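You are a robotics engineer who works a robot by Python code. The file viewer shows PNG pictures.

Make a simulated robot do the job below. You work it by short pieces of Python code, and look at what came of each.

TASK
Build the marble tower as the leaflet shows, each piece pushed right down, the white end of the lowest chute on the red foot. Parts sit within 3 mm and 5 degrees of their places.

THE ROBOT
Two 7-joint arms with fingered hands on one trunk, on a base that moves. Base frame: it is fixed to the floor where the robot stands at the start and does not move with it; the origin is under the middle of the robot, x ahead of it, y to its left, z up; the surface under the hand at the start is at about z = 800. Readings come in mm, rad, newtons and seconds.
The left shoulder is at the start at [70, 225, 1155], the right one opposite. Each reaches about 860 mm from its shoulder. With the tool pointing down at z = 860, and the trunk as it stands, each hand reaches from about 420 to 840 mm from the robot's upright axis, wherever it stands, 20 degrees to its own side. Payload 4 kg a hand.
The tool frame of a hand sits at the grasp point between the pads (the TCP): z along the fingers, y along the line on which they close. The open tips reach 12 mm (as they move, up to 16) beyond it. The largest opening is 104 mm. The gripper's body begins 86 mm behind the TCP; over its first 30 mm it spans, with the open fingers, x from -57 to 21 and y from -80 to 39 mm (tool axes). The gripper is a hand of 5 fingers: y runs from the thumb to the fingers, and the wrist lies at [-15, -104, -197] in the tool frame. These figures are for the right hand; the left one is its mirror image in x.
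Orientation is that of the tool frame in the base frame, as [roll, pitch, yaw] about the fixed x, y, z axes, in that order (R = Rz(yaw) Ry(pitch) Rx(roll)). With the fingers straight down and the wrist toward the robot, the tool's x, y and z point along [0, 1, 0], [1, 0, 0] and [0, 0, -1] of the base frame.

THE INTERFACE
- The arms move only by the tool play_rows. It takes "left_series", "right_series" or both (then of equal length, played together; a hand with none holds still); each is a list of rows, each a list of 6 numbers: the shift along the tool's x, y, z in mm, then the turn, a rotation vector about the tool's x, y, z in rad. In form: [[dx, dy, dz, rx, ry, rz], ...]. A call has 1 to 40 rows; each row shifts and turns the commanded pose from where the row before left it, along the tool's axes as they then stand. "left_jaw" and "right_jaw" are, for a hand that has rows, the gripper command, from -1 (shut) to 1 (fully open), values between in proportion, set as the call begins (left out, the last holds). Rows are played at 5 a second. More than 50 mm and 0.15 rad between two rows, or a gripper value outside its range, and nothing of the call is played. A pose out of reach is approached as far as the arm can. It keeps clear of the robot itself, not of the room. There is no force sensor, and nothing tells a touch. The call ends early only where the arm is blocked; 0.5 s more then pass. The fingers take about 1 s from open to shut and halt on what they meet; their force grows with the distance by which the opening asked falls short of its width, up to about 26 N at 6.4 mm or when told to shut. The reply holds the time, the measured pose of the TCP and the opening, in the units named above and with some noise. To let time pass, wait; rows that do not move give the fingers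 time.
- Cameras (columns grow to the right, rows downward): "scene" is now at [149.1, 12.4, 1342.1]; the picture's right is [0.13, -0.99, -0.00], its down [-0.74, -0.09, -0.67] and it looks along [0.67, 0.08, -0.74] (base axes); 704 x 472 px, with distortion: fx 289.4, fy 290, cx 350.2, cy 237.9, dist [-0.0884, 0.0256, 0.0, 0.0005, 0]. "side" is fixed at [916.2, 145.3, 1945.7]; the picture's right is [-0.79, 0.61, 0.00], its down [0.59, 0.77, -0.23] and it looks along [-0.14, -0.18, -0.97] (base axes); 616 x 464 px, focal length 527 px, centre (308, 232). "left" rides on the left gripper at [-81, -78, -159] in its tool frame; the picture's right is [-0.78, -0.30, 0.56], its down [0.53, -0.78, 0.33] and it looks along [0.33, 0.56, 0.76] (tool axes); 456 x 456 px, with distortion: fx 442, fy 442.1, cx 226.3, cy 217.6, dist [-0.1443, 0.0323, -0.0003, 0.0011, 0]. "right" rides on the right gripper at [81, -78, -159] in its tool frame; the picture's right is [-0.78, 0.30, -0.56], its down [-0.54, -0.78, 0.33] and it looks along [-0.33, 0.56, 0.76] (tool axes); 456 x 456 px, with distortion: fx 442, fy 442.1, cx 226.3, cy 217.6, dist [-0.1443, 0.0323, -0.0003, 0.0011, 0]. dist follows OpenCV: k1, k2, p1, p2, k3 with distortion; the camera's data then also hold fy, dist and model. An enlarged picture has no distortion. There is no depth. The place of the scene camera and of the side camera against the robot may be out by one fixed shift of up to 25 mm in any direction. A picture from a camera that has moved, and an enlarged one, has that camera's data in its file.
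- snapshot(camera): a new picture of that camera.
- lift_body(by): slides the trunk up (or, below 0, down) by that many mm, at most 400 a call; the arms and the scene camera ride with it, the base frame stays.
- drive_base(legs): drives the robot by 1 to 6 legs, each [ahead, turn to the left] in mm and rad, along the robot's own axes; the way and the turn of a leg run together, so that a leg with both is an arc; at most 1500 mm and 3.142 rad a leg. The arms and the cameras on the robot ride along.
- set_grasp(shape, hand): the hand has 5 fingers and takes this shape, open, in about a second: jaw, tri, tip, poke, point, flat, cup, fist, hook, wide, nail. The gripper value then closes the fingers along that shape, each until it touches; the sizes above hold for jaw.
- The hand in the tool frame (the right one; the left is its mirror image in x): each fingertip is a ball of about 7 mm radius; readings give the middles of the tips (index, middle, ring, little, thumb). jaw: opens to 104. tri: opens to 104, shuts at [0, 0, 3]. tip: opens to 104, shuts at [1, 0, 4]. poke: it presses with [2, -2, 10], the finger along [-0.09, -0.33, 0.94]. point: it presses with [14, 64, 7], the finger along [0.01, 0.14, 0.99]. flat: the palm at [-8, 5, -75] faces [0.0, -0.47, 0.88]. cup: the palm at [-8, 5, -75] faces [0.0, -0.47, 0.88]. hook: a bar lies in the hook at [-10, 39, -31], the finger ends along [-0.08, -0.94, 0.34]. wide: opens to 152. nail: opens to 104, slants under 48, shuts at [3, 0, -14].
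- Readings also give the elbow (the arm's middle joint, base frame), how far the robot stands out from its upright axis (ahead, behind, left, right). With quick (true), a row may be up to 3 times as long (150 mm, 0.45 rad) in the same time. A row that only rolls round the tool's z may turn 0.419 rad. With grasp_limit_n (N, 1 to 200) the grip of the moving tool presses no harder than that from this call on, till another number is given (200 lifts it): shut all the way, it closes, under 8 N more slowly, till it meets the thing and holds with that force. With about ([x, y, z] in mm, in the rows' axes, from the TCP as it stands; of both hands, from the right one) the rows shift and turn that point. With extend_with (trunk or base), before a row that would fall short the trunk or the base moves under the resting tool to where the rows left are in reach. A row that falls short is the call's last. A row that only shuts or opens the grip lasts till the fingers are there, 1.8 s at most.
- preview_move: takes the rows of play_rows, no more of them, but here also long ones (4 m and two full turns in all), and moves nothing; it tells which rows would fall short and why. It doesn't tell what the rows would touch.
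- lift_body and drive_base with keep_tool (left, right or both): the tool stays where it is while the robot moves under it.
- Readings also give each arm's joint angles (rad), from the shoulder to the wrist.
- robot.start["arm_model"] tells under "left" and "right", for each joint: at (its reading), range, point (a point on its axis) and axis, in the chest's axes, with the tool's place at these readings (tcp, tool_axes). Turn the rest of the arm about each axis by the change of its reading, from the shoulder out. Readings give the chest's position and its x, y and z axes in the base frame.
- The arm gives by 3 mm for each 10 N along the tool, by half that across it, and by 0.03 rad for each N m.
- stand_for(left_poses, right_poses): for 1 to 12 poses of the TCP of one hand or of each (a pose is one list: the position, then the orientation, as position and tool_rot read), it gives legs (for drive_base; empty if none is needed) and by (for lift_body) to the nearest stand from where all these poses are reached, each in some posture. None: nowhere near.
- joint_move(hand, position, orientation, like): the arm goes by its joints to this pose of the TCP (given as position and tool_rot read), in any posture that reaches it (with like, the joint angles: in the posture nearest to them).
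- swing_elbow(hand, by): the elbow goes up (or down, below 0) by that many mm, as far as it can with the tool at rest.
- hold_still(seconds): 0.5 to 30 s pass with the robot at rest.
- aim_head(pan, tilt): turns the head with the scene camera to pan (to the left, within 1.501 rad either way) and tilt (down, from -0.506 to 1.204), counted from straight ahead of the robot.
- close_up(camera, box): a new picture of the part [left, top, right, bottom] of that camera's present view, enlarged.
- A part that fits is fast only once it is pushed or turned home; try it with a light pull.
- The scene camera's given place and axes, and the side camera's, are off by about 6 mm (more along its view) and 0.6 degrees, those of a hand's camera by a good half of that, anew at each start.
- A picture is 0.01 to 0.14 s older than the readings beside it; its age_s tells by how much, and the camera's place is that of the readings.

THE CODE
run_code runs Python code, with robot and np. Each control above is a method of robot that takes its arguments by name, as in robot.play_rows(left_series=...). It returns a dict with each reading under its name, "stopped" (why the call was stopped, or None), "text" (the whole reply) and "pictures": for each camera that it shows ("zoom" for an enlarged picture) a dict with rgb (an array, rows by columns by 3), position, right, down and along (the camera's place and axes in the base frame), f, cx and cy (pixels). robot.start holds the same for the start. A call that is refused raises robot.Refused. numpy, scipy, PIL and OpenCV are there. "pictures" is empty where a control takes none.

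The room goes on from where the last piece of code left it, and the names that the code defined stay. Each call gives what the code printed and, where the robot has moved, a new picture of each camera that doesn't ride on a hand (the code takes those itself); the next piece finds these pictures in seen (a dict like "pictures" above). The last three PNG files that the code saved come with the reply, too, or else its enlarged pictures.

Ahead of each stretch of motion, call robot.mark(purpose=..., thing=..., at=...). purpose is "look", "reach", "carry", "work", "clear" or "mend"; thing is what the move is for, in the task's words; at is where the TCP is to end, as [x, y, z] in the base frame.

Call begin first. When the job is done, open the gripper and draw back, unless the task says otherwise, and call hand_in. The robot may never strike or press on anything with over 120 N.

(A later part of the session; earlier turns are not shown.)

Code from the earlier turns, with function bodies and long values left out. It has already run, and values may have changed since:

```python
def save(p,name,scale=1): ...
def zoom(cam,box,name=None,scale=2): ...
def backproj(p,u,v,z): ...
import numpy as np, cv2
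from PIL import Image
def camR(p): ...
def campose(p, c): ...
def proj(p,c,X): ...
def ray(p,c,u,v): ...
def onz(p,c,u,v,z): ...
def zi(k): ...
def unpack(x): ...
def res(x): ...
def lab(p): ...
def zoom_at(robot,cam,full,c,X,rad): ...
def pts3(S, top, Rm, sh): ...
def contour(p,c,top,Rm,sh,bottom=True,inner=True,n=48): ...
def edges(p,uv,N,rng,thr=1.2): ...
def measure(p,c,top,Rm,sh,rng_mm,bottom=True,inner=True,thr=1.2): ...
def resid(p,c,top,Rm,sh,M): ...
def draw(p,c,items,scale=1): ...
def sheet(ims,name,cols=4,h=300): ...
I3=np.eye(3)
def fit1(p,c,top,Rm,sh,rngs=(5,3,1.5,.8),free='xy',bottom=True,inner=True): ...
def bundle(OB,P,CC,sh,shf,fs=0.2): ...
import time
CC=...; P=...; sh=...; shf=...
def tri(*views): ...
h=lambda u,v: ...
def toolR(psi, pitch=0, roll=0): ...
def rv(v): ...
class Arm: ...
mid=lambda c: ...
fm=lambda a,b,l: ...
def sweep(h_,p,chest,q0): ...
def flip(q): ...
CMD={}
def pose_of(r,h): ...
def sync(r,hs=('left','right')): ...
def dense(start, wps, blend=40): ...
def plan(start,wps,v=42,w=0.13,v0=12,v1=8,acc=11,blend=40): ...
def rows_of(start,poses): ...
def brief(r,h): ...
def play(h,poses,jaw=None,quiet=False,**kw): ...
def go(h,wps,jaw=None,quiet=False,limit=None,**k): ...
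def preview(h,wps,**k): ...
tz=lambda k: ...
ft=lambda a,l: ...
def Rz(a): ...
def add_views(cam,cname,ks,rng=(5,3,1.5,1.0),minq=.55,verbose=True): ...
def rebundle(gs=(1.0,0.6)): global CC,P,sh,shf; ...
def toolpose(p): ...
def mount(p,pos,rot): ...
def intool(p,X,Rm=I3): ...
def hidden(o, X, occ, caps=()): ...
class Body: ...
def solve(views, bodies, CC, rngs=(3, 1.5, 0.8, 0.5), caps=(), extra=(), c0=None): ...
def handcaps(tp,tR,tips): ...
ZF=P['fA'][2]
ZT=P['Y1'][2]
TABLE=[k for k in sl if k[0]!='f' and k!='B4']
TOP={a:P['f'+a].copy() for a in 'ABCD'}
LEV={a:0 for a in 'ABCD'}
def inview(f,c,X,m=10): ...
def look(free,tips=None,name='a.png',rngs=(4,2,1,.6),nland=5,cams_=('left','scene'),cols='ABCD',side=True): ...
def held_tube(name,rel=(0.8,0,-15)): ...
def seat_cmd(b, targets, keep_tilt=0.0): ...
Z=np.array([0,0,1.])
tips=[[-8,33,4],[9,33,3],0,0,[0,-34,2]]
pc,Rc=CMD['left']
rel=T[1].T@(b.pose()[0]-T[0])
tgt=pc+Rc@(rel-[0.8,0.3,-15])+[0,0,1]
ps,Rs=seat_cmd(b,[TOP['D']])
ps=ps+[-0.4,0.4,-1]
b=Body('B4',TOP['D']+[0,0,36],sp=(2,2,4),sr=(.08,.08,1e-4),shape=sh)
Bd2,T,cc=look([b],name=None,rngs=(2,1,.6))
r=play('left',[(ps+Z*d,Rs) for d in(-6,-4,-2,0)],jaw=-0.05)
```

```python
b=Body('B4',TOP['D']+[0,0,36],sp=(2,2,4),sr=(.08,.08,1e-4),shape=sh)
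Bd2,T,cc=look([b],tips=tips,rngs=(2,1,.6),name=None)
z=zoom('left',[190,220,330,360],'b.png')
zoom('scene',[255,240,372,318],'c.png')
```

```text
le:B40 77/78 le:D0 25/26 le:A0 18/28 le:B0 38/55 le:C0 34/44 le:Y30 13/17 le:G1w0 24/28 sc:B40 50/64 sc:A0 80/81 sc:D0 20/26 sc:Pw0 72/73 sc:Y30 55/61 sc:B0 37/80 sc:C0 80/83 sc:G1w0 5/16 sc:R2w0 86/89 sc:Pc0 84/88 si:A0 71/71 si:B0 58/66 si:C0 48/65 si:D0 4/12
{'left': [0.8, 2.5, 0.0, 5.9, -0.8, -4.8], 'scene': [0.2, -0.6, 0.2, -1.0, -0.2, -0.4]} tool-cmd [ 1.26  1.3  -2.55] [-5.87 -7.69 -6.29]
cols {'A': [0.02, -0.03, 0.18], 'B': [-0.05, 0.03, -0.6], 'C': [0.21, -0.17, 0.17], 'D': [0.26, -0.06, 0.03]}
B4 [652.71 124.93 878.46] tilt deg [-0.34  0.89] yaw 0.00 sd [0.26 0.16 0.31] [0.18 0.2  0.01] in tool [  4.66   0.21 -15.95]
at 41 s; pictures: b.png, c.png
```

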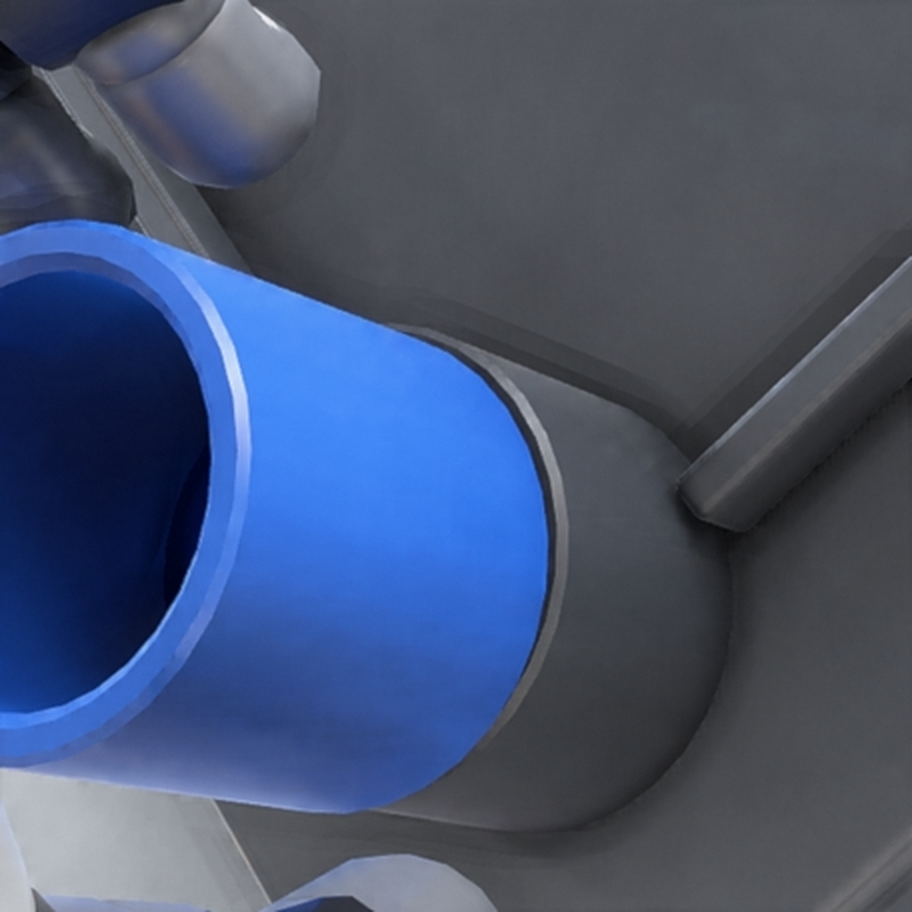

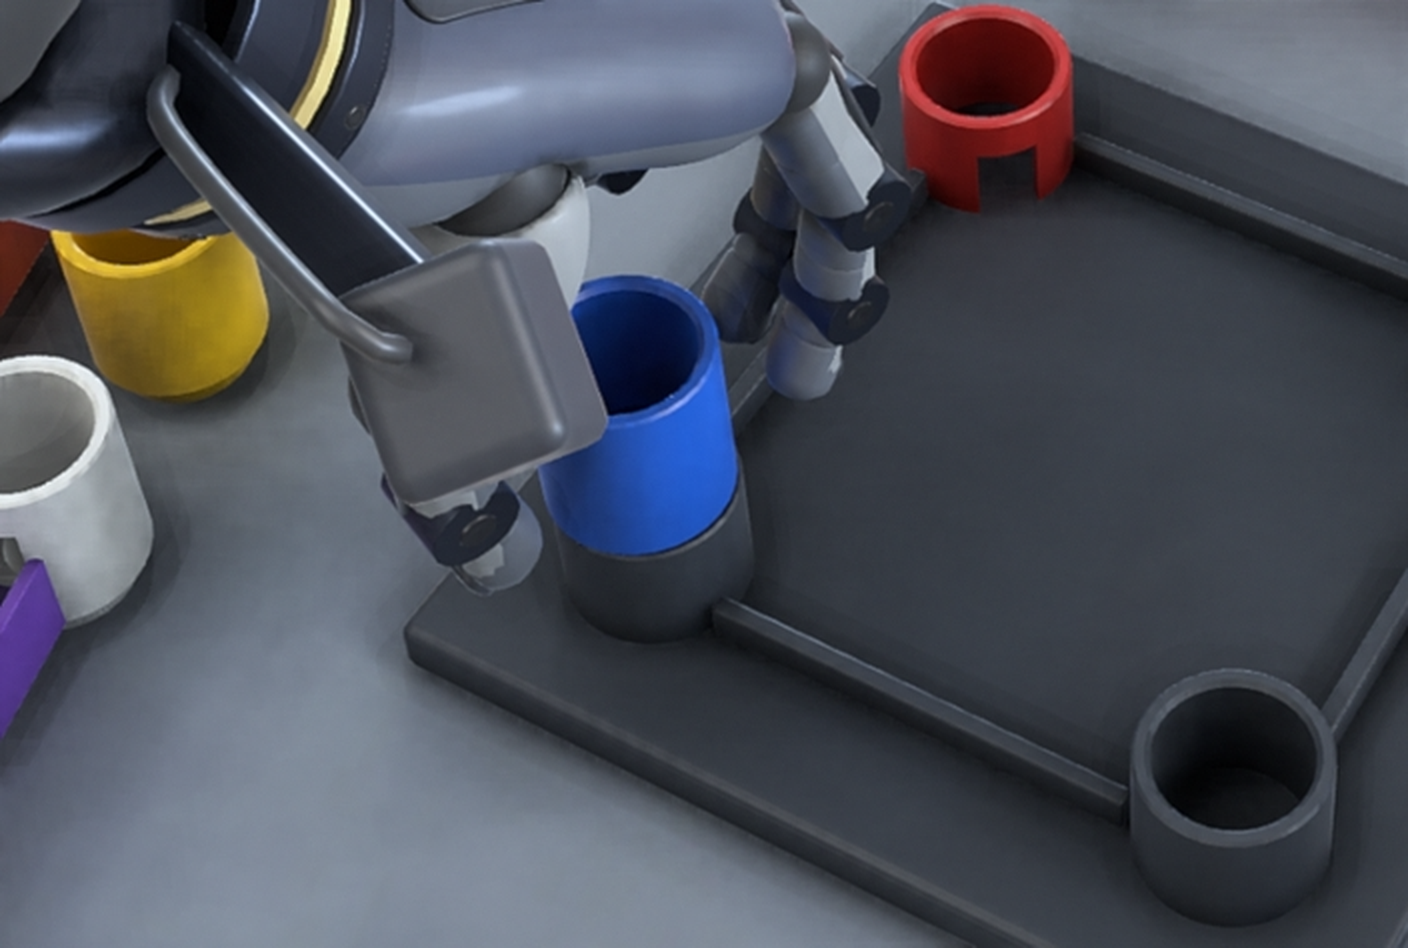

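```python
_draw=draw
Bd2,T,cc=look([],tips=tips,rngs=(2,1,.6),cols='ABC',name='a.png')
for a in 'ABC': print(a,Bd2[a].x[:3],Bd2[a].x[3:]*1000)
zl=zoom('left',[170,200,350,380]); zs=zoom('scene',[255,240,372,318])
for p_,c_ in((zl,cc['left']),(zs,cc['scene'])):
    for k,top,s_ in(('tube',TOP['D']+[0,0,36],sh),('foot',TOP['D'],shf)):
        t,M,q=fit1(p_,c_,top,I3,s_,rngs=(2,1,.6)); print(k,t-top,q)
Image.fromarray(draw(zl,cc['left'],[(TOP['D']+[0,0,36],I3,sh),(TOP['D'],I3,shf)],2)).save('b.png')
Image.fromarray(draw(zs,cc['scene'],[(TOP['D']+[0,0,36],I3,sh),(TOP['D'],I3,shf)],2)).save('c.png')
```

```text
le:A0 16/28 le:B0 36/52 le:C0 31/43 le:R1w0 33/54 le:Y30 17/18 le:G1w0 26/30 sc:A0 79/82 sc:B0 42/79 sc:R1w0 76/80 sc:C0 82/83 sc:R1c0 75/82 sc:Y30 54/62 sc:G1w0 5/15 sc:O2w0 80/81 si:A0 71/71 si:R1w0 69/71 si:B0 55/65 si:C0 48/65
{'left': [0.3, 2.8, -0.2, 6.9, 1.1, -4.7], 'scene': [0.3, -0.2, 0.0, -0.3, -0.2, 0.3]} tool-cmd [ 1.23  1.47 -2.29] [-7.07 -6.4  -7.61]
cols {'A': [0.07, -0.09, 0.16], 'B': [-0.07, -0.12, -0.5], 'C': [0.19, -0.17, 0.06]}
A [ 0.07 -0.09  0.16] [-0.35 -0.21 -0.  ]
B [-0.07 -0.12 -0.5 ] [-0.14  0.09  0.  ]
C [ 0.19 -0.17  0.06] [0.24 0.13 0.  ]
tube [1.1  1.72 0.  ] 0.6477272727272727
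foot [0.34 0.05 0.  ] 0.3522727272727273
tube [1.12 1.27 0.  ] 0.6966292134831461
foot [ 0.19 -0.05  0.  ] 0.3181818181818182
at 41 s; pictures: b.png, c.png
```

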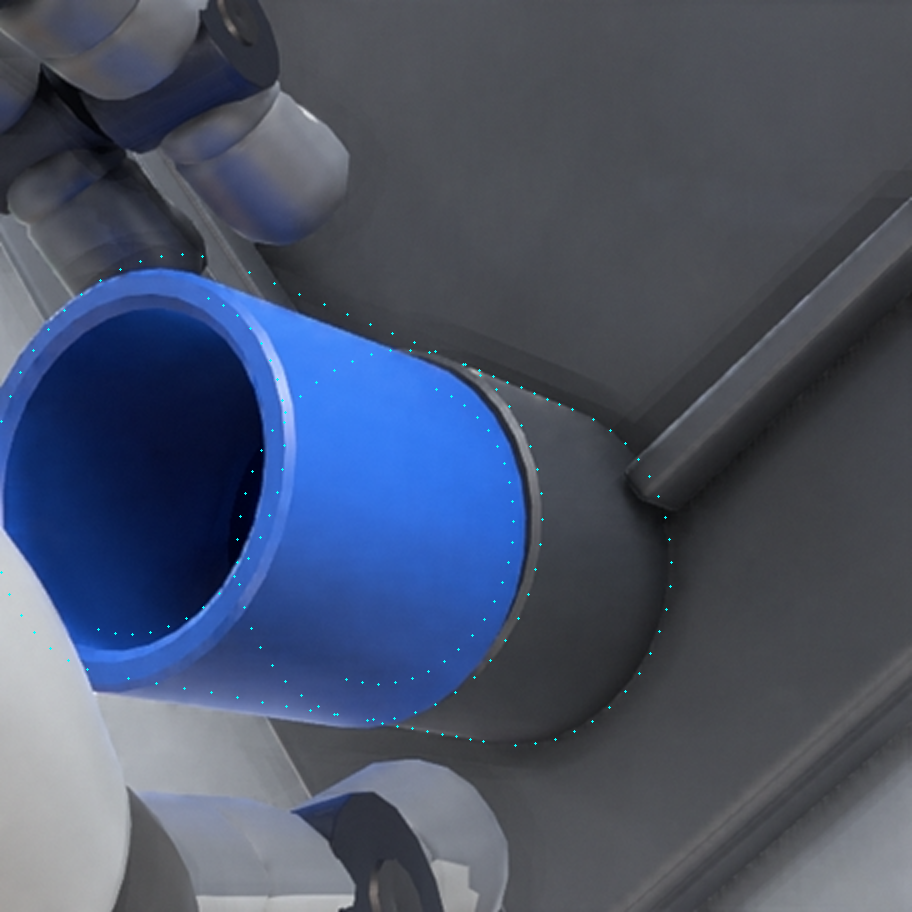

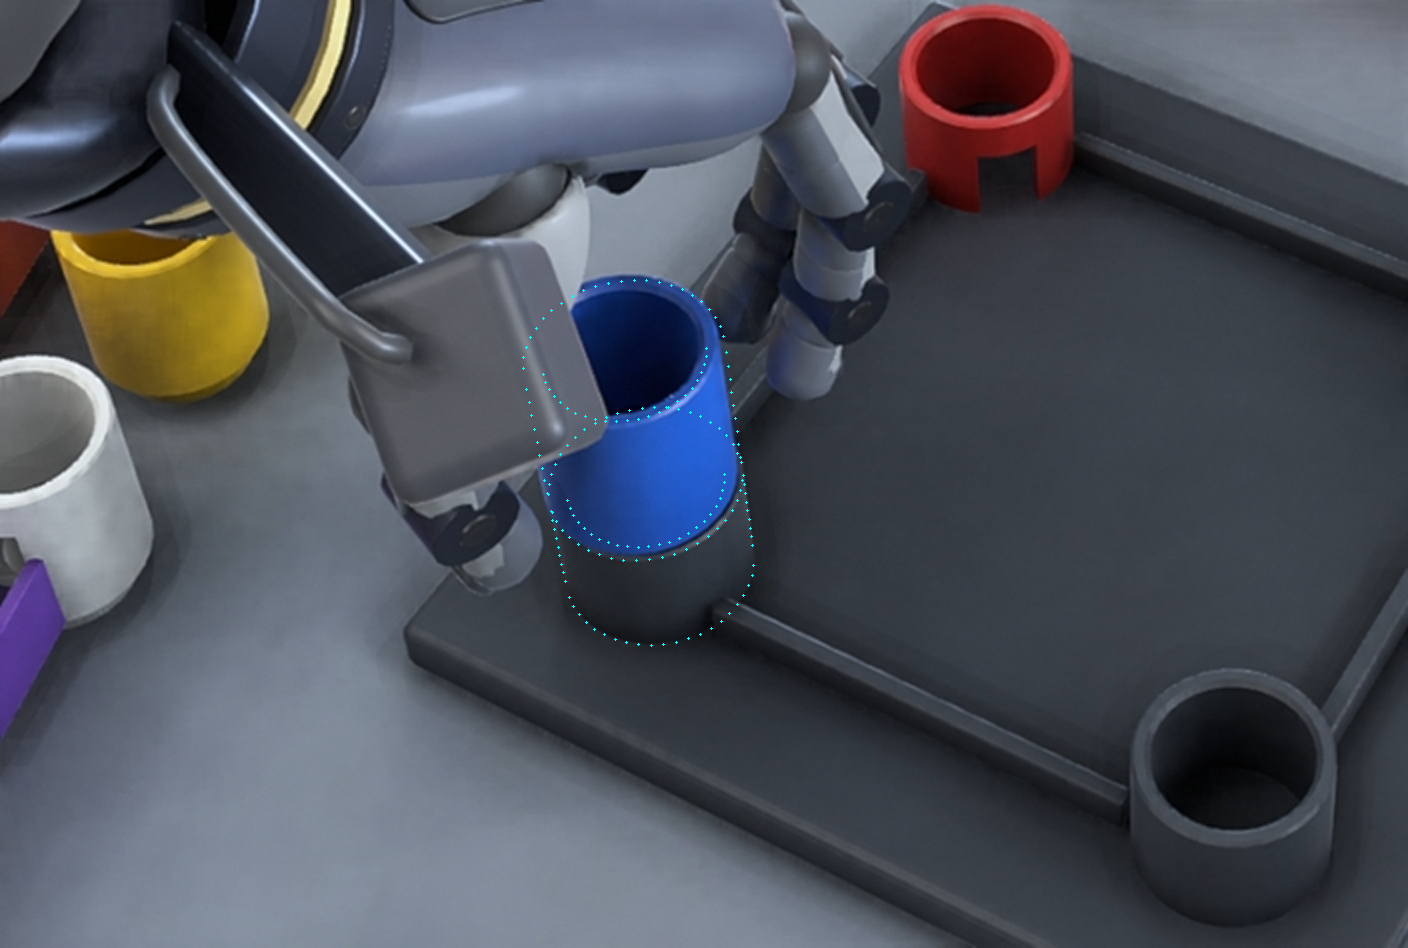

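```python
F={c:robot.snapshot(camera=c)['pictures'][c] for c in('left','scene')}
ims=[]
for c in F:
    for k in('fB','fA','fC'):
        z=zoom_at(robot,c,F[c],CC[c],P[k]-[0,0,20],40)
        if z is not None:
            print(c,k,z['position'],z['along'],z['f'],z['cx'],z['cy']); t,M,q=fit1(z,CC[c],P[k],I3,shf,rngs=(3,2,1,.6)); print(t-P[k],q)
            ims.append(draw(z,CC[c],[(t,I3,shf)]))
sheet(ims,'a.png',cols=3,h=456)
```

```text
left fB [ 536.5   94.4 1018.6] [ 0.66 -0.02 -0.75] 1308.0 -1.2 677.5
[ 2.38 -1.88  0.  ] 0.7045454545454546
left fA [ 536.5   94.4 1018.6] [ 0.66 -0.02 -0.75] 1511.1 401.9 367.9
[ 3.38 -1.17  0.  ] 0.3977272727272727
left fC [ 536.5   94.4 1018.6] [ 0.66 -0.02 -0.75] 938.7 -63.3 405.1
[ 1.6 -1.4  0. ] 0.4431818181818182
scene fB [ 272.8  -25.1 1347.8] [ 0.7   0.09 -0.7 ] 1672.7 170.8 57.7
[0.15 0.14 0.  ] 0.8863636363636364
scene fA [ 272.8  -25.1 1347.8] [ 0.7   0.09 -0.7 ] 1681.8 435.7 162.9
[0.18 0.07 0.  ] 0.8977272727272727
scene fC [ 272.8  -25.1 1347.8] [ 0.7   0.09 -0.7 ] 1655.9 315.3 -169.0
[0.09 0.03 0.  ] 0.8977272727272727
at 41 s; pictures: none, as the robot has not moved
```

```python
src=open('lib5.py').read()
src=src.replace("""                A[6*i:6*i+6,6*i:6*i+6]+=np.diag(1/b.sig**2); B[6*i:6*i+6]-=b.x/b.sig**2""",
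"""                sg_=b.sig*(0.15 if (g>1.4 and b.sig[0]<0.8) else 1)
                A[6*i:6*i+6,6*i:6*i+6]+=np.diag(1/sg_**2); B[6*i:6*i+6]-=b.x/sg_**2""")
src=src.replace("'left':np.r_[[1.5]*3,[.003]*3]","'left':np.r_[[2.5]*3,[.008]*3]")
open('lib5.py','w').write(src); exec(src)
b=Body('B4',TOP['D']+[0,0,36],sp=(2,2,4),sr=(.08,.08,1e-4),shape=sh)
Bd2,T,cc=look([b],tips=tips,rngs=(6,4,2.5,1.5,1,.6),name='a.png',nland=7)
```

```text
le:B40 78/78 le:D0 24/26 le:A0 33/33 le:B0 68/72 le:C0 43/46 le:Y30 14/14 le:G1w0 24/26 le:R2c0 32/32 le:R1w0 59/68 sc:B40 61/66 sc:A0 80/82 sc:D0 24/26 sc:Pw0 72/73 sc:Y30 53/61 sc:B0 78/80 sc:C0 80/83 sc:G1w0 5/16 sc:R2c0 6/14 sc:R2w0 86/89 sc:Pc0 84/88 sc:R1w0 78/81 si:A0 71/71 si:R1w0 69/71 si:B0 55/65 si:C0 47/65 si:D0 5/10
{'left': [0.2, 0.9, 0.7, -2.3, 4.0, -0.0], 'scene': [0.1, -0.3, 0.2, -0.6, 0.0, -0.1]} tool-cmd [ 1.51  1.15 -2.9 ] [ 1.3   0.13 -6.58]
cols {'A': [0.03, -0.01, 0.08], 'B': [0.06, 0.0, -0.01], 'C': [0.14, -0.06, -0.02], 'D': [0.09, -0.01, -0.0]}
B4 [653.08 124.67 878.14] tilt deg [0.14 0.45] yaw -0.00 sd [0.25 0.15 0.3 ] [0.17 0.19 0.01] in tool [  4.66   0.2  -15.97]
at 41 s; pictures: a.png
```

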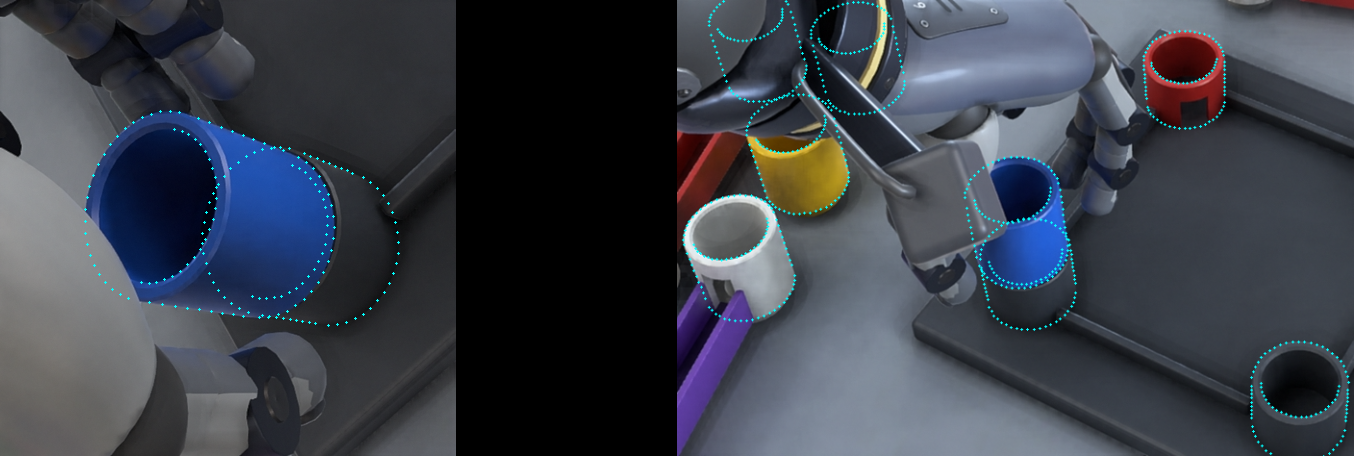

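```python
robot.mark(purpose='mend',thing='blue tube',at=list(ps))
pc,Rc=CMD['left']; rel=T[1].T@(b.pose()[0]-T[0])
tgt=pc+Rc@(rel-[3.0,0,-15])
r=play('left',[(tgt,toolR(-35))]*2)
r=play('left',[CMD['left']],jaw=-1); print(r['left_fingertips'])
r=play('left',[(tgt+Z*d+[-.9,-1.2,0],toolR(-35)) for d in(8,22,36,36,25,17,14)])
time.sleep(0.3)
RN=(6,4,2.5,1.5,1,.6)
b=Body('B4',TOP['D']+[0,0,49],sp=(2,2,4),sr=(.08,.08,1e-4),shape=sh)
Bd2,T,cc=look([b],rngs=RN); print(T[0],b.pose()[0]-CMD['left'][0])
```

```text
t 41.6 left [651.8 122.9 865.2] off [ 1.64  1.28 -0.72] mrad [ 7.  -0.5 -4.9] w 49.4 q [ 0.72  1.44 -1.    2.21  0.94 -0.86  0.65] elb [ 420.  459. 1120.] 
t 43.5 left [651.7 122.4 865.2] off [ 1.54  0.78 -0.72] mrad [ 7.8 -1.1 -6.9] w 24.7 q [ 0.72  1.44 -1.    2.21  0.94 -0.86  0.65] elb [ 418.  458. 1119.] 
[[-9.2, 18.2, 4.7], [10.4, 19.0, 3.9], [25.4, -7.4, -61.3], [35.6, -7.7, -67.2], [-1.2, -21.8, 3.0]]
t 45.3 left [652.  122.8 878.5] off [ 2.74  2.38 -1.42] mrad [ 4.8 -0.2 -5.9] w 24.5 q [ 0.73  1.45 -0.97  2.22  0.98 -0.89  0.64] elb [ 418.  459. 1121.] 
le:B40 59/59 le:D0 49/51 le:A0 41/41 le:B0 76/80 le:Y30 24/24 le:G1w0 31/32 sc:B40 56/60 sc:A0 80/82 sc:D0 47/55 sc:Pw0 72/74 sc:Y30 83/86 sc:G1w0 5/14 sc:B0 75/79 sc:C0 76/81 sc:R2w0 86/88 sc:Pc0 84/88 si:A0 69/71 si:B0 52/61 si:C0 51/65
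{'left': [-0.2, -0.1, 1.1, -0.4, 2.9, 0.8], 'scene': [-0.2, -0.3, -0.0, -0.6, 0.4, -0.1]} tool-cmd [ 1.81  2.99 -2.9 ] [ 5.59  0.22 -6.24]
cols {'A': [0.0, 0.02, 0.08], 'B': [0.07, -0.0, 0.01], 'C': [0.2, -0.09, -0.11], 'D': [0.07, -0.05, 0.02]}
B4 [652.82 126.65 892.29] tilt deg [0.5  1.24] yaw -0.01 sd [0.31 0.18 0.39] [0.19 0.21 0.01] in tool [  3.74  -0.5  -15.25]
[651.06 123.4  877.03] [ 3.56  6.24 12.37]
at 45 s; pictures: scene, side, a.png
```

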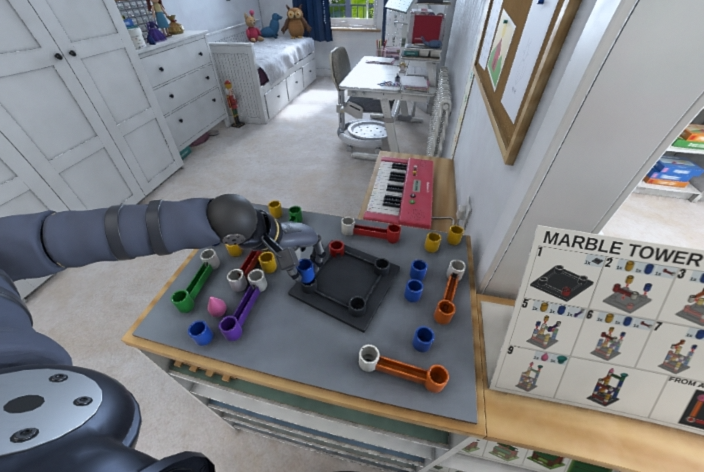

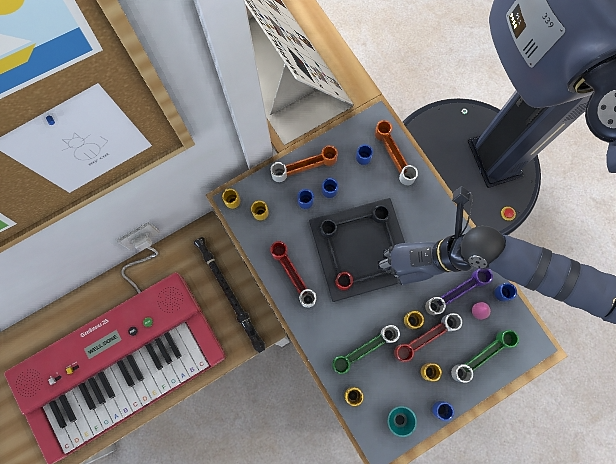

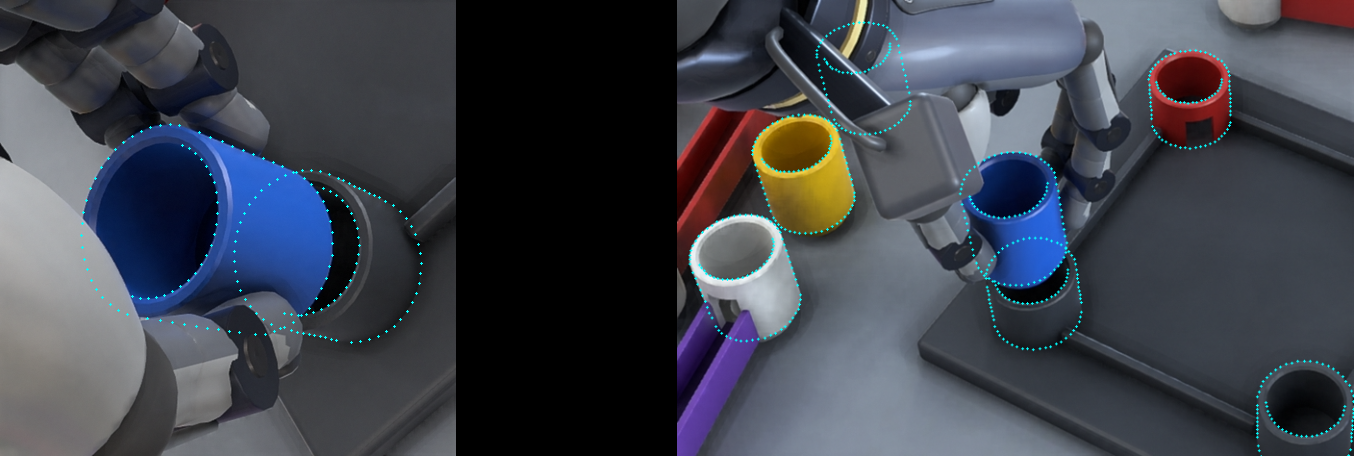

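```python
ps,Rs=seat_cmd(b,[TOP['D']]); ps=ps+[0,0.6,-0.5]; print(ps-CMD['left'][0])
robot.mark(purpose='work',thing='blue tube',at=list(ps))
r=play('left',[(ps+Z*d,Rs) for d in(12,8,4.5,2.5)])
time.sleep(0.3)
b=Body('B4',TOP['D']+[0,0,38],sp=(2,2,4),sr=(.08,.08,1e-4),shape=sh)
Bd2,T,cc=look([b],name=None,rngs=RN)
ps,Rs=seat_cmd(b,[TOP['D']],keep_tilt=1); print(ps-CMD['left'][0])
r=play('left',[(ps+Z*d,Rs) for d in(0.5,-2.5,-5)])
time.sleep(0.2)
b=Body('B4',TOP['D']+[0,0,36],sp=(2,2,4),sr=(.08,.08,1e-4),shape=sh)
Bd2,T,cc=look([b],name=None,rngs=RN)
robot.mark(purpose='clear',thing='blue tube',at=list(ps))
r=play('left',[CMD['left']],jaw=0.05)
time.sleep(0.3)
b=Body('B4',TOP['D']+[0,0,36],sp=(2,2,4),sr=(.08,.08,1e-4),shape=sh)
Bd2,T,cc=look([b],name='a.png',rngs=RN)
```

```text
[ -0.58  -2.54 -14.93]
t 46.6 left [650.9 118.5 867.7] off [2.22 0.62 0.2 ] mrad [ 2.1  2.6 -3.8] w 24.5 q [ 0.71  1.42 -0.98  2.22  0.92 -0.91  0.66] elb [ 420.  454. 1112.] 
le:B40 57/57 le:D0 18/21 le:A0 36/36 le:B0 73/78 le:C0 45/45 le:Y30 28/28 le:G1w0 29/29 sc:B40 53/58 sc:A0 80/85 sc:D0 24/26 sc:Pw0 72/74 sc:Y30 65/76 sc:G1w0 9/31 sc:B0 73/80 sc:C0 77/81 sc:R2w0 86/89 sc:Pc0 84/88 si:A0 69/70 si:B0 53/64 si:C0 48/64
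{'left': [-0.7, 1.2, 0.8, -1.7, 2.4, -0.3], 'scene': [-0.0, -0.3, 0.2, -0.5, 0.0, -0.2]} tool-cmd [ 2.56  2.19 -2.78] [ 3.22  3.43 -5.72]
cols {'A': [0.03, -0.01, 0.04], 'B': [0.06, 0.03, 0.01], 'C': [0.15, -0.04, -0.01], 'D': [0.05, -0.04, 0.0]}
B4 [653.   123.07 879.95] tilt deg [0.06 0.13] yaw -0.00 sd [0.32 0.16 0.39] [0.2  0.21 0.01] in tool [  3.82  -0.45 -15.14]
[-0.87  0.18 -1.92]
t 47.6 left [649.  119.1 864.9] off [1.19 1.04 4.32] mrad [ 0.6 -1.3 -7.9] w 24.7 q [ 0.7   1.42 -0.99  2.22  0.9  -0.9   0.67] elb [ 422.  454. 1110.] 
le:B40 57/57 le:D0 17/18 le:A0 38/38 le:B0 73/76 le:C0 46/49 le:Y30 25/25 le:G1w0 25/27 sc:B40 54/57 sc:A0 77/81 sc:D0 16/16 sc:Pw0 73/75 sc:Y30 62/69 sc:B0 76/78 sc:C0 79/81 sc:G1w0 9/26 sc:R2w0 87/89 sc:Pc0 84/88 si:A0 70/71 si:B0 55/61 si:C0 53/65
{'left': [0.1, 0.4, 1.2, -3.1, 3.9, -0.4], 'scene': [-0.2, -0.3, 0.1, -0.6, -0.0, -0.3]} tool-cmd [1.72 1.06 1.52] [ 1.03 -0.76 -6.65]
cols {'A': [0.0, -0.01, 0.02], 'B': [0.08, 0.03, -0.02], 'C': [0.16, -0.08, 0.01], 'D': [0.07, -0.04, -0.0]}
B4 [651.48 122.5  877.93] tilt deg [-0.1  -0.06] yaw -0.00 sd [0.32 0.16 0.4 ] [0.2  0.21 0.01] in tool [  4.27  -0.44 -15.73]
t 49.3 left [649.5 118.5 859.9] off [ 1.69  0.44 -0.68] mrad [ 1.5  1.8 -5.8] w 53.8 q [ 0.7   1.42 -0.99  2.22  0.9  -0.89  0.67] elb [ 424.  453. 1110.] 
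le:B40 73/73 le:D0 24/26 le:A0 33/33 le:B0 65/69 le:C0 47/47 le:Y30 17/17 le:G1w0 13/13 sc:B40 60/64 sc:A0 78/80 sc:D0 21/24 sc:Pw0 72/74 sc:Y30 48/61 sc:B0 74/78 sc:C0 76/80 sc:G1w0 5/17 sc:R2w0 85/89 sc:Pc0 84/88 si:A0 69/70 si:B0 52/61 si:C0 50/66
{'left': [0.2, 1.1, 0.6, -2.0, 3.1, 1.1], 'scene': [-0.1, -0.3, 0.2, -0.7, 0.0, -0.2]} tool-cmd [ 1.62  2.1  -2.6 ] [ 2.34  3.27 -6.32]
cols {'A': [0.01, 0.01, 0.03], 'B': [0.05, 0.04, -0.04], 'C': [0.14, -0.02, -0.02], 'D': [0.07, -0.02, 0.0]}
B4 [651.79 124.01 878.02] tilt deg [-0.1  -0.11] yaw -0.00 sd [0.27 0.16 0.32] [0.17 0.2  0.01] in tool [  4.96  -0.49 -19.92]
at 49 s; pictures: scene, side, a.png
```

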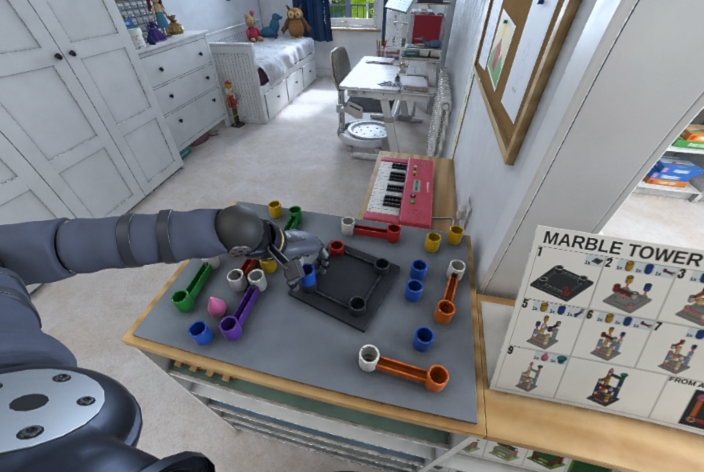

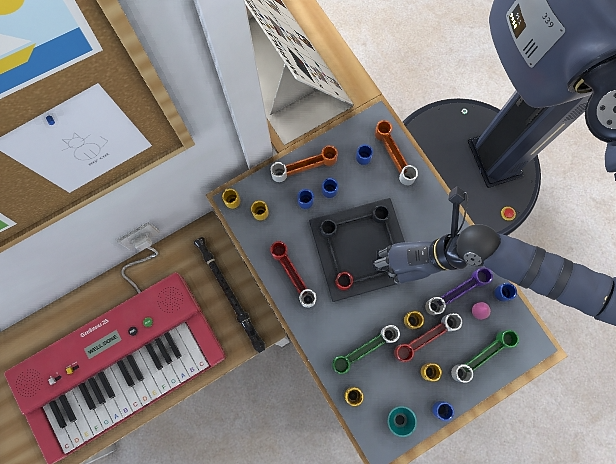

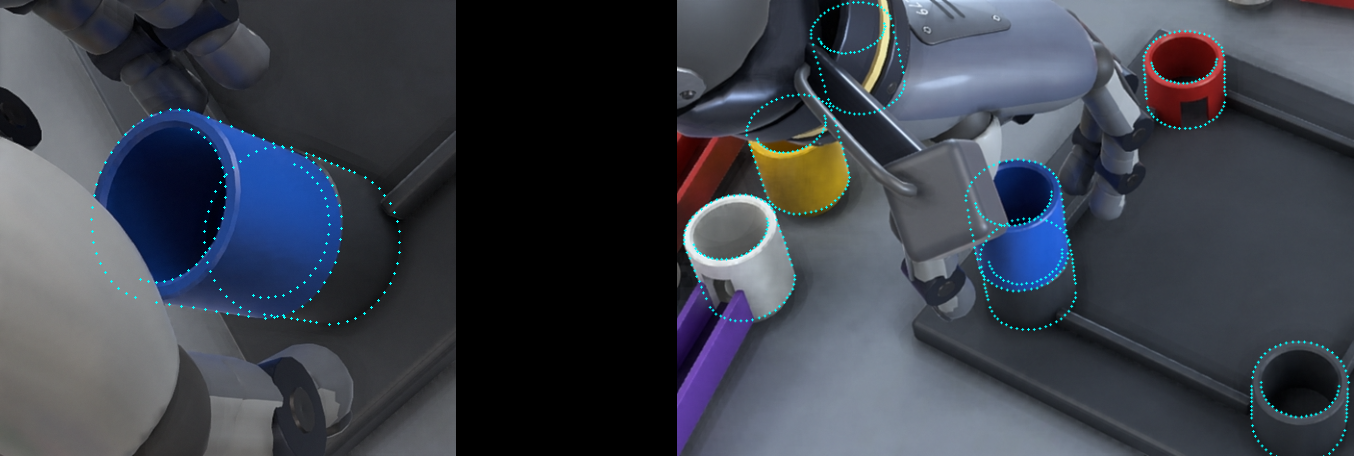

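```python
def placed(a,top):
    TOP[a]=np.array(top,float); LEV[a]+=1
placed('D',[651.79,124.01,ZF+36])
AX={a:P['f'+a][:2]+np.array({'A':[0,0],'B':[.06,0],'C':[.15,-.05],'D':[.07,-.03]}[a]) for a in 'ABCD'}
CC['scene']=cc['scene'].copy()
def chute_frame(c):
    d=P[c+'c']-P[c+'w']; return (P[c+'c']+P[c+'w'])/2,Rz(np.arctan2(d[1],d[0]))
def chan(im,p_,c_,pos,Rm,W,zt,zb,scale):
    for y in(-W/2,W/2):
        for zz in(zt,zb):
            for s in np.linspace(-44,44,23):
                uv=proj(p_,c_,pos+Rm@[s,y,np.interp(s,[-44,44],zz)])[0][0]; cv2.circle(im,tuple(int(round(x)) for x in (uv+.5)*scale-.5),1,(255,255,0),-1)
    return im
F={c:robot.snapshot(camera=c)['pictures'][c] for c in('side','scene')}
ims=[]
for c,k in(('scene','R1'),('scene','O2'),('side','R1')):
    pos,Rm=chute_frame(k); z=zoom_at(robot,c,F[c],CC[c],pos-[0,0,20],55)
    ims.append(chan(cv2.resize(z['rgb'],None,fx=2,fy=2,interpolation=cv2.INTER_CUBIC),z,CC[c],pos,Rm,19,(-18,-14),(-35,-31),2))
for im,n in zip(ims,'abc'): Image.fromarray(im).save(n+'.png')
```

```text
at 49 s; pictures: a.png, b.png, c.png
```

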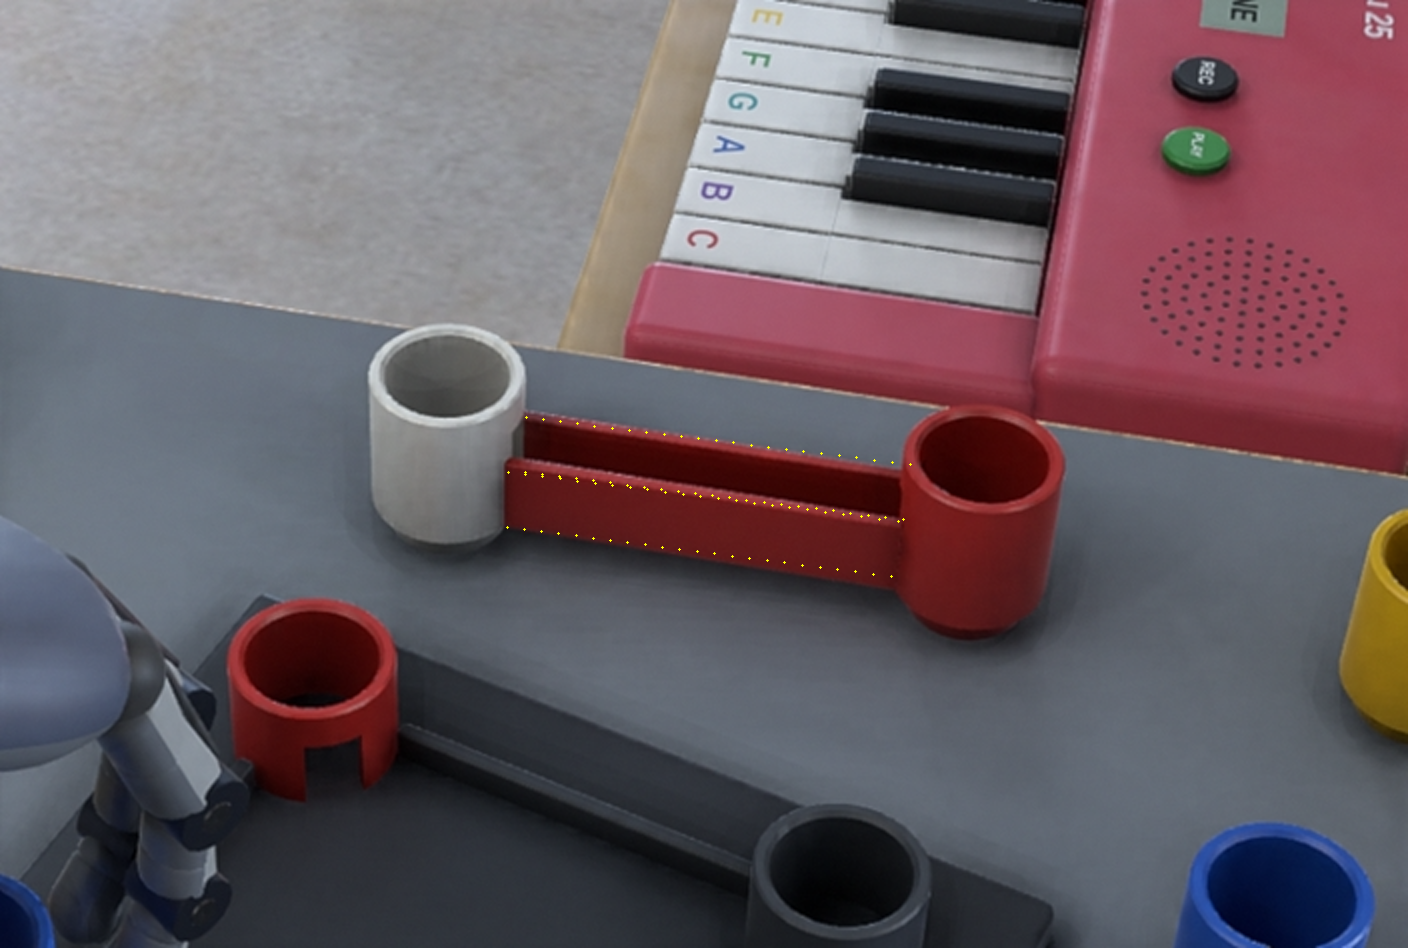

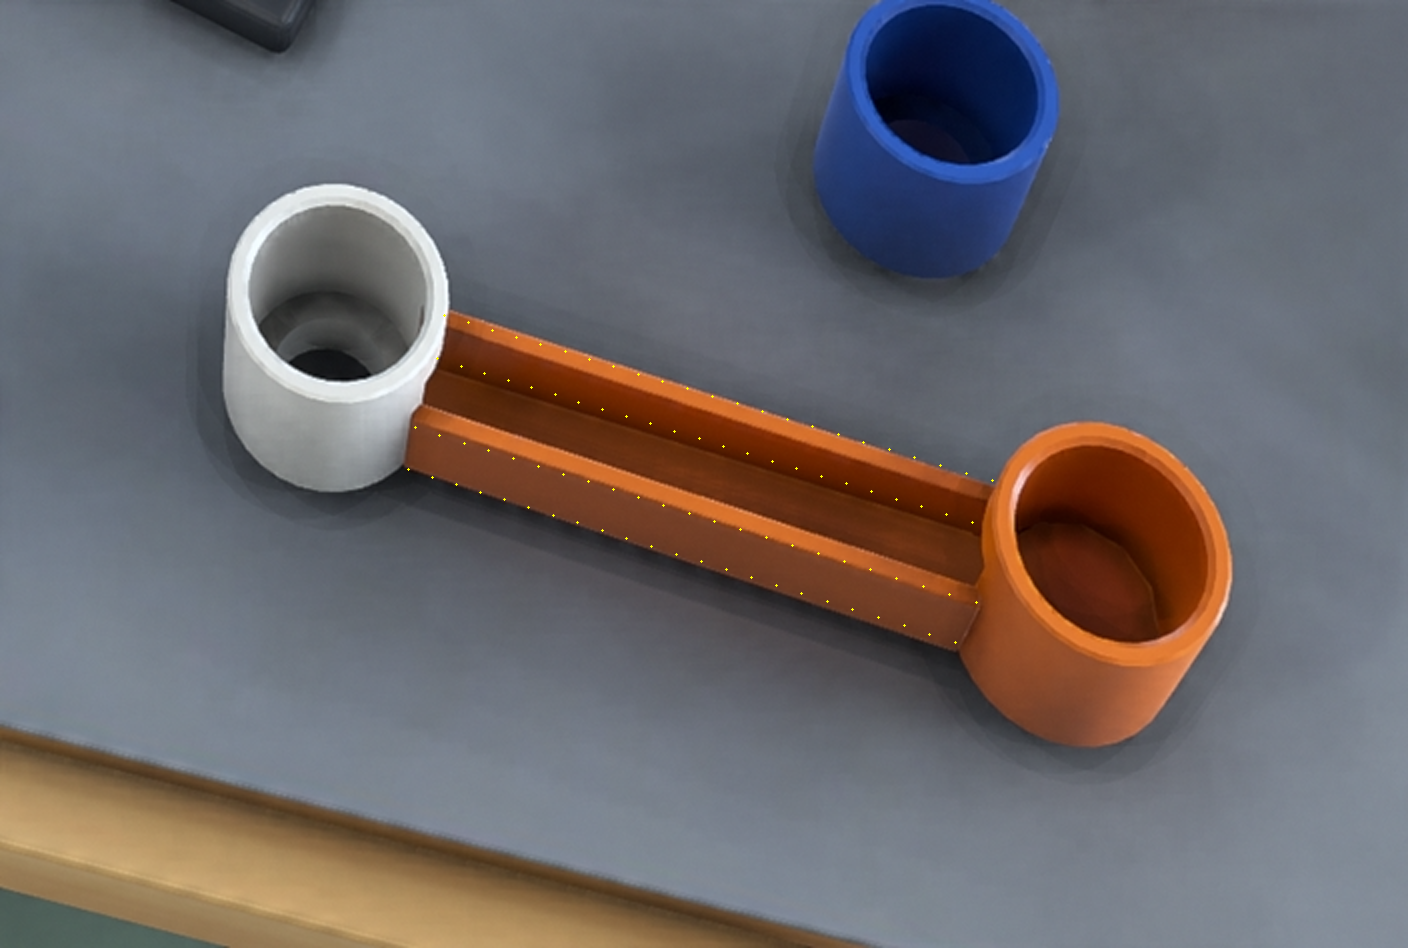

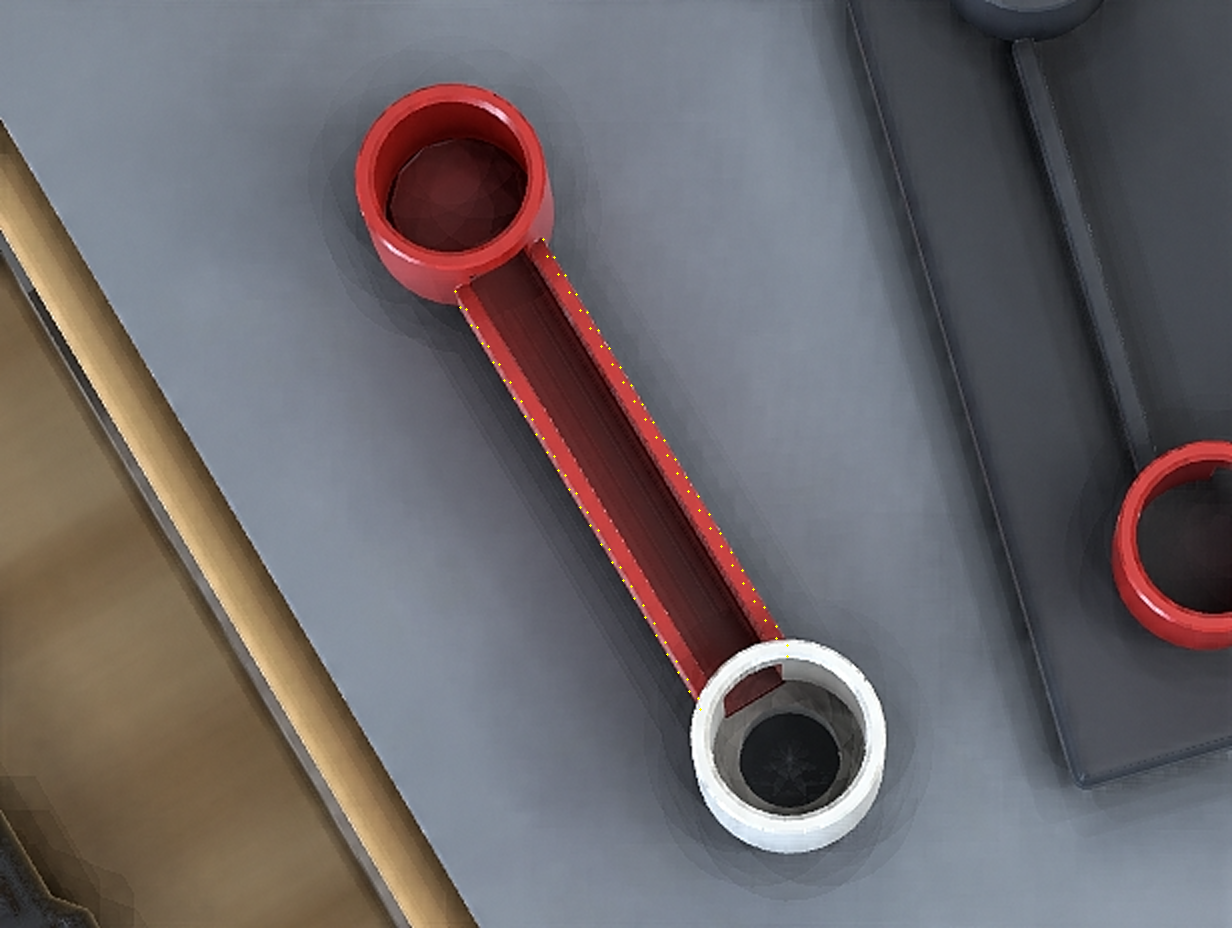

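```python
CH=['R1','R2','O1','O2','G1','G2','P']; OFFS=((-60.1,0,0),(60.1,0,0)); TCH=[]; EXTRA=[('pink',P['pink'][:2],18,866),('fun',P['fun'][:2],31,850)]
def hand_spheres(w):
    y=w/2+7; S=[]
    def cap(a,b,r0,r1,n=4):
        for t in np.linspace(0,1,n): S.append(np.r_[np.array(a)*(1-t)+np.array(b)*t,r0+(r1-r0)*t])
    cap([0,-y,2],[0,-y-9,-13],8,10);cap([0,-y-9,-13],[2,-y*.6-25,-45],9,11);cap([2,-y*.6-25,-52],[0,-38,-85],17,19)
    for x in(-9,9): cap([x,y,4],[x*1.1,y+9,-14],7,8.5);cap([x*1.1,y+9,-14],[x*1.3,y*.5+27,-42],8.5,10);cap([x*1.3,y*.5+27,-42],[x*1.4,28,-85],10,11)
    cap([27,-5,-55],[28,15,-42],8,9);cap([28,15,-42],[30,30,-55],9,10);cap([38,-6,-60],[44,18,-52],8,10)
    for x in(0,35): cap([x,18,-103],[x,-58,-120],22,28)
    cap([15,-65,-145],[15,-104,-197],38,46);cap([-85,-84,-168],[-20,-85,-165],28,16)
    return np.array(S)
def obstacles(skip):
    cyl=[(k,P[k][:2],17.5,P[k][2]) for k in TABLE if k!=skip and k[:-1]!=skip]+[e for e in EXTRA if e[0]!=skip]+[(a,TOP[a][:2],17.5,TOP[a][2]) for a in 'ABCD']
    seg=[(c,P[c+'w'][:2],P[c+'c'][:2],ZT-15.5) for c in CH if c+'w' in TABLE and c!=skip]+TCH
    return cyl,seg
def clearance(poses,w,skip=None,held=None,own=()):
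    # held: (points+radii in the tool frame); own: columns the held piece may meet
    cyl,seg=obstacles(skip); HS=hand_spheres(w); best={}
    def upd(n,d,i):
        if d<best.get(n,(1e9,))[0]: best[n]=(round(float(d),1),i)
    pp=[CMD['left']]+list(poses)
    for i in range(1,len(pp)):
      for t in(.34,.67,1):
        p_=pp[i-1][0]*(1-t)+pp[i][0]*t; R_=pp[i][1] if t>.5 else pp[i-1][1]
        for tag,S in(('',HS),('held:',held)):
            if S is None: continue
            X=p_+S[:,:3]@R_.T; r=S[:,3]
            def dist(dh,dz): return np.where((dh>0)&(dz>0),np.hypot(dh,dz),np.maximum(dh,dz))-r
            for n,c,R0,zt in cyl:
                if tag and n in own: continue
                upd(tag+n,dist(np.linalg.norm(X[:,:2]-c,axis=1)-R0,X[:,2]-zt).min(),i)
            for n,a,b_,zt in seg:
                ab=b_-a; s=np.clip((X[:,:2]-a)@ab/(ab@ab),0,1); upd(tag+n,dist(np.linalg.norm(X[:,:2]-a-s[:,None]*ab,axis=1)-9.5,X[:,2]-zt).min(),i)
            yw=np.where(X[:,0]<790,-250-0.11*(X[:,0]-600)*0.5,np.where(X[:,2]>1020,-268,-283))
            m=(X[:,0]>690)|(X[:,2]-r<806+(X[:,0]+r-481)*1.75)
            if m.any(): upd(tag+'wall',(X[m,1]-yw[m]-r[m]).min(),i)
    return sorted([(v[0],n,v[1]) for n,v in best.items()])[:5]
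def held_pts(rel,Rrel,offs):
    S=[]
    for o in offs:
        for a in np.arange(12)*np.pi/6:
            for rr,zz in((17.5,0),(17.5,-36),(12,-45)): S.append(np.r_[rel+Rrel@(np.array(o)+[rr*np.cos(a),rr*np.sin(a),zz]),0])
    if len(offs)>1:
        for s in np.linspace(-42,42,9): S.append(np.r_[rel+Rrel@[s,0,-26],12])
    return np.array(S)
def run(wps,w,jaw=None,skip=None,held=None,own=(),minc=3,dry=False,**k):
    poses=plan(CMD['left'],wps,**k); cl=clearance(poses,w,skip,held,own); print(len(poses),'rows, clearance',cl)
    rows=rows_of(CMD['left'],poses); t=robot.preview_move(left_series=rows[:40])['text'].split('\n')[0]
    if 'every row' not in t: print(t)
    if dry: return
    assert cl[0][0]>=minc and 'every row' in t
    return play('left',poses,jaw)
OFF=np.array([1.4,1.8,-2.4])
def grasp_pose(k,psi):
    R_=toolR(psi)
    if k in CH: return chute_frame(k)[0]-R_@[0.8,0,-22]-OFF,R_
    return P[k]-R_@[3,0,-15]-OFF,R_
def table_body(k):
    if k in CH:
        pos,Rm=chute_frame(k); return Body(k,pos,Rm,OFFS,sp=(1,1,.15),sr=(1e-3,1e-3,.01),shape=sh)
    return Body(k,P[k],sp=(1,1,.15),sr=(1e-3,1e-3,1e-4),shape=sh)
def cpsi(k,near):
    Rm=chute_frame(k)[1]; a=np.degrees(np.arctan2(Rm[1,0],Rm[0,0]))+90
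    return min([a+180*i for i in range(-2,3)],key=lambda x:abs(x-near))
psi=cpsi('R1',0); g,Rg=grasp_pose('R1',psi); print(psi,g)
c0=CMD['left'][0]
robot.mark(purpose='reach',thing='red chute',at=list(g))
r=run([(c0+Z*52,CMD['left'][1],25),(g+Z*70,Rg,35),(g+Z*32,Rg)],w=54)
time.sleep(0.3)
b=table_body('R1'); Bd,T,cc=look([b],rngs=RN)
```

```text
-6.437943807151754 [840.3   -2.04 829.43]
11 rows, clearance [(8.9, 'D', 2), (26.4, 'R1', 11), (35.0, 'R1c', 11), (39.5, 'R1w', 11), (53.7, 'A', 5)]
t 52.0 left [838.3  -3.7 860.7] off [-2.   -1.66 -0.73] mrad [ 3.5  4.2 -2.4] w 53.8 q [ 1.04  0.68 -1.03  1.46  0.65 -1.29  0.91] elb [ 552.  270. 1028.] 
le:R11 87/88 sc:R10 73/81 sc:R11 67/80 sc:A0 79/81 sc:B0 76/76 sc:C0 80/80 sc:D0 66/66 sc:Y20 84/87 sc:Y10 82/89 sc:O1w0 77/81 sc:G1c0 10/21 sc:G1w0 78/80 si:A0 70/71 si:B0 8/15 si:C0 42/56
{'left': [-0.4, -0.3, 1.9, -2.0, 2.9, -0.1], 'scene': [0.0, -0.2, 0.1, -0.1, 0.2, 0.3]} tool-cmd [-0.02 -1.02 -2.45] [ 2.77  5.57 -0.86]
cols {'A': [0.02, -0.02, 0.05], 'B': [0.14, 0.01, 0.04], 'C': [0.3, -0.04, -0.03], 'D': [0.3, -0.03, 0.04]}
R1 [841.63   0.65 849.08] tilt deg [-0.01 -0.01] yaw -96.46 sd [0.22 0.12 0.14] [0.06 0.06 0.11] in tool [3.82 0.99 9.9 ]
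at 52 s; pictures: scene, side
```

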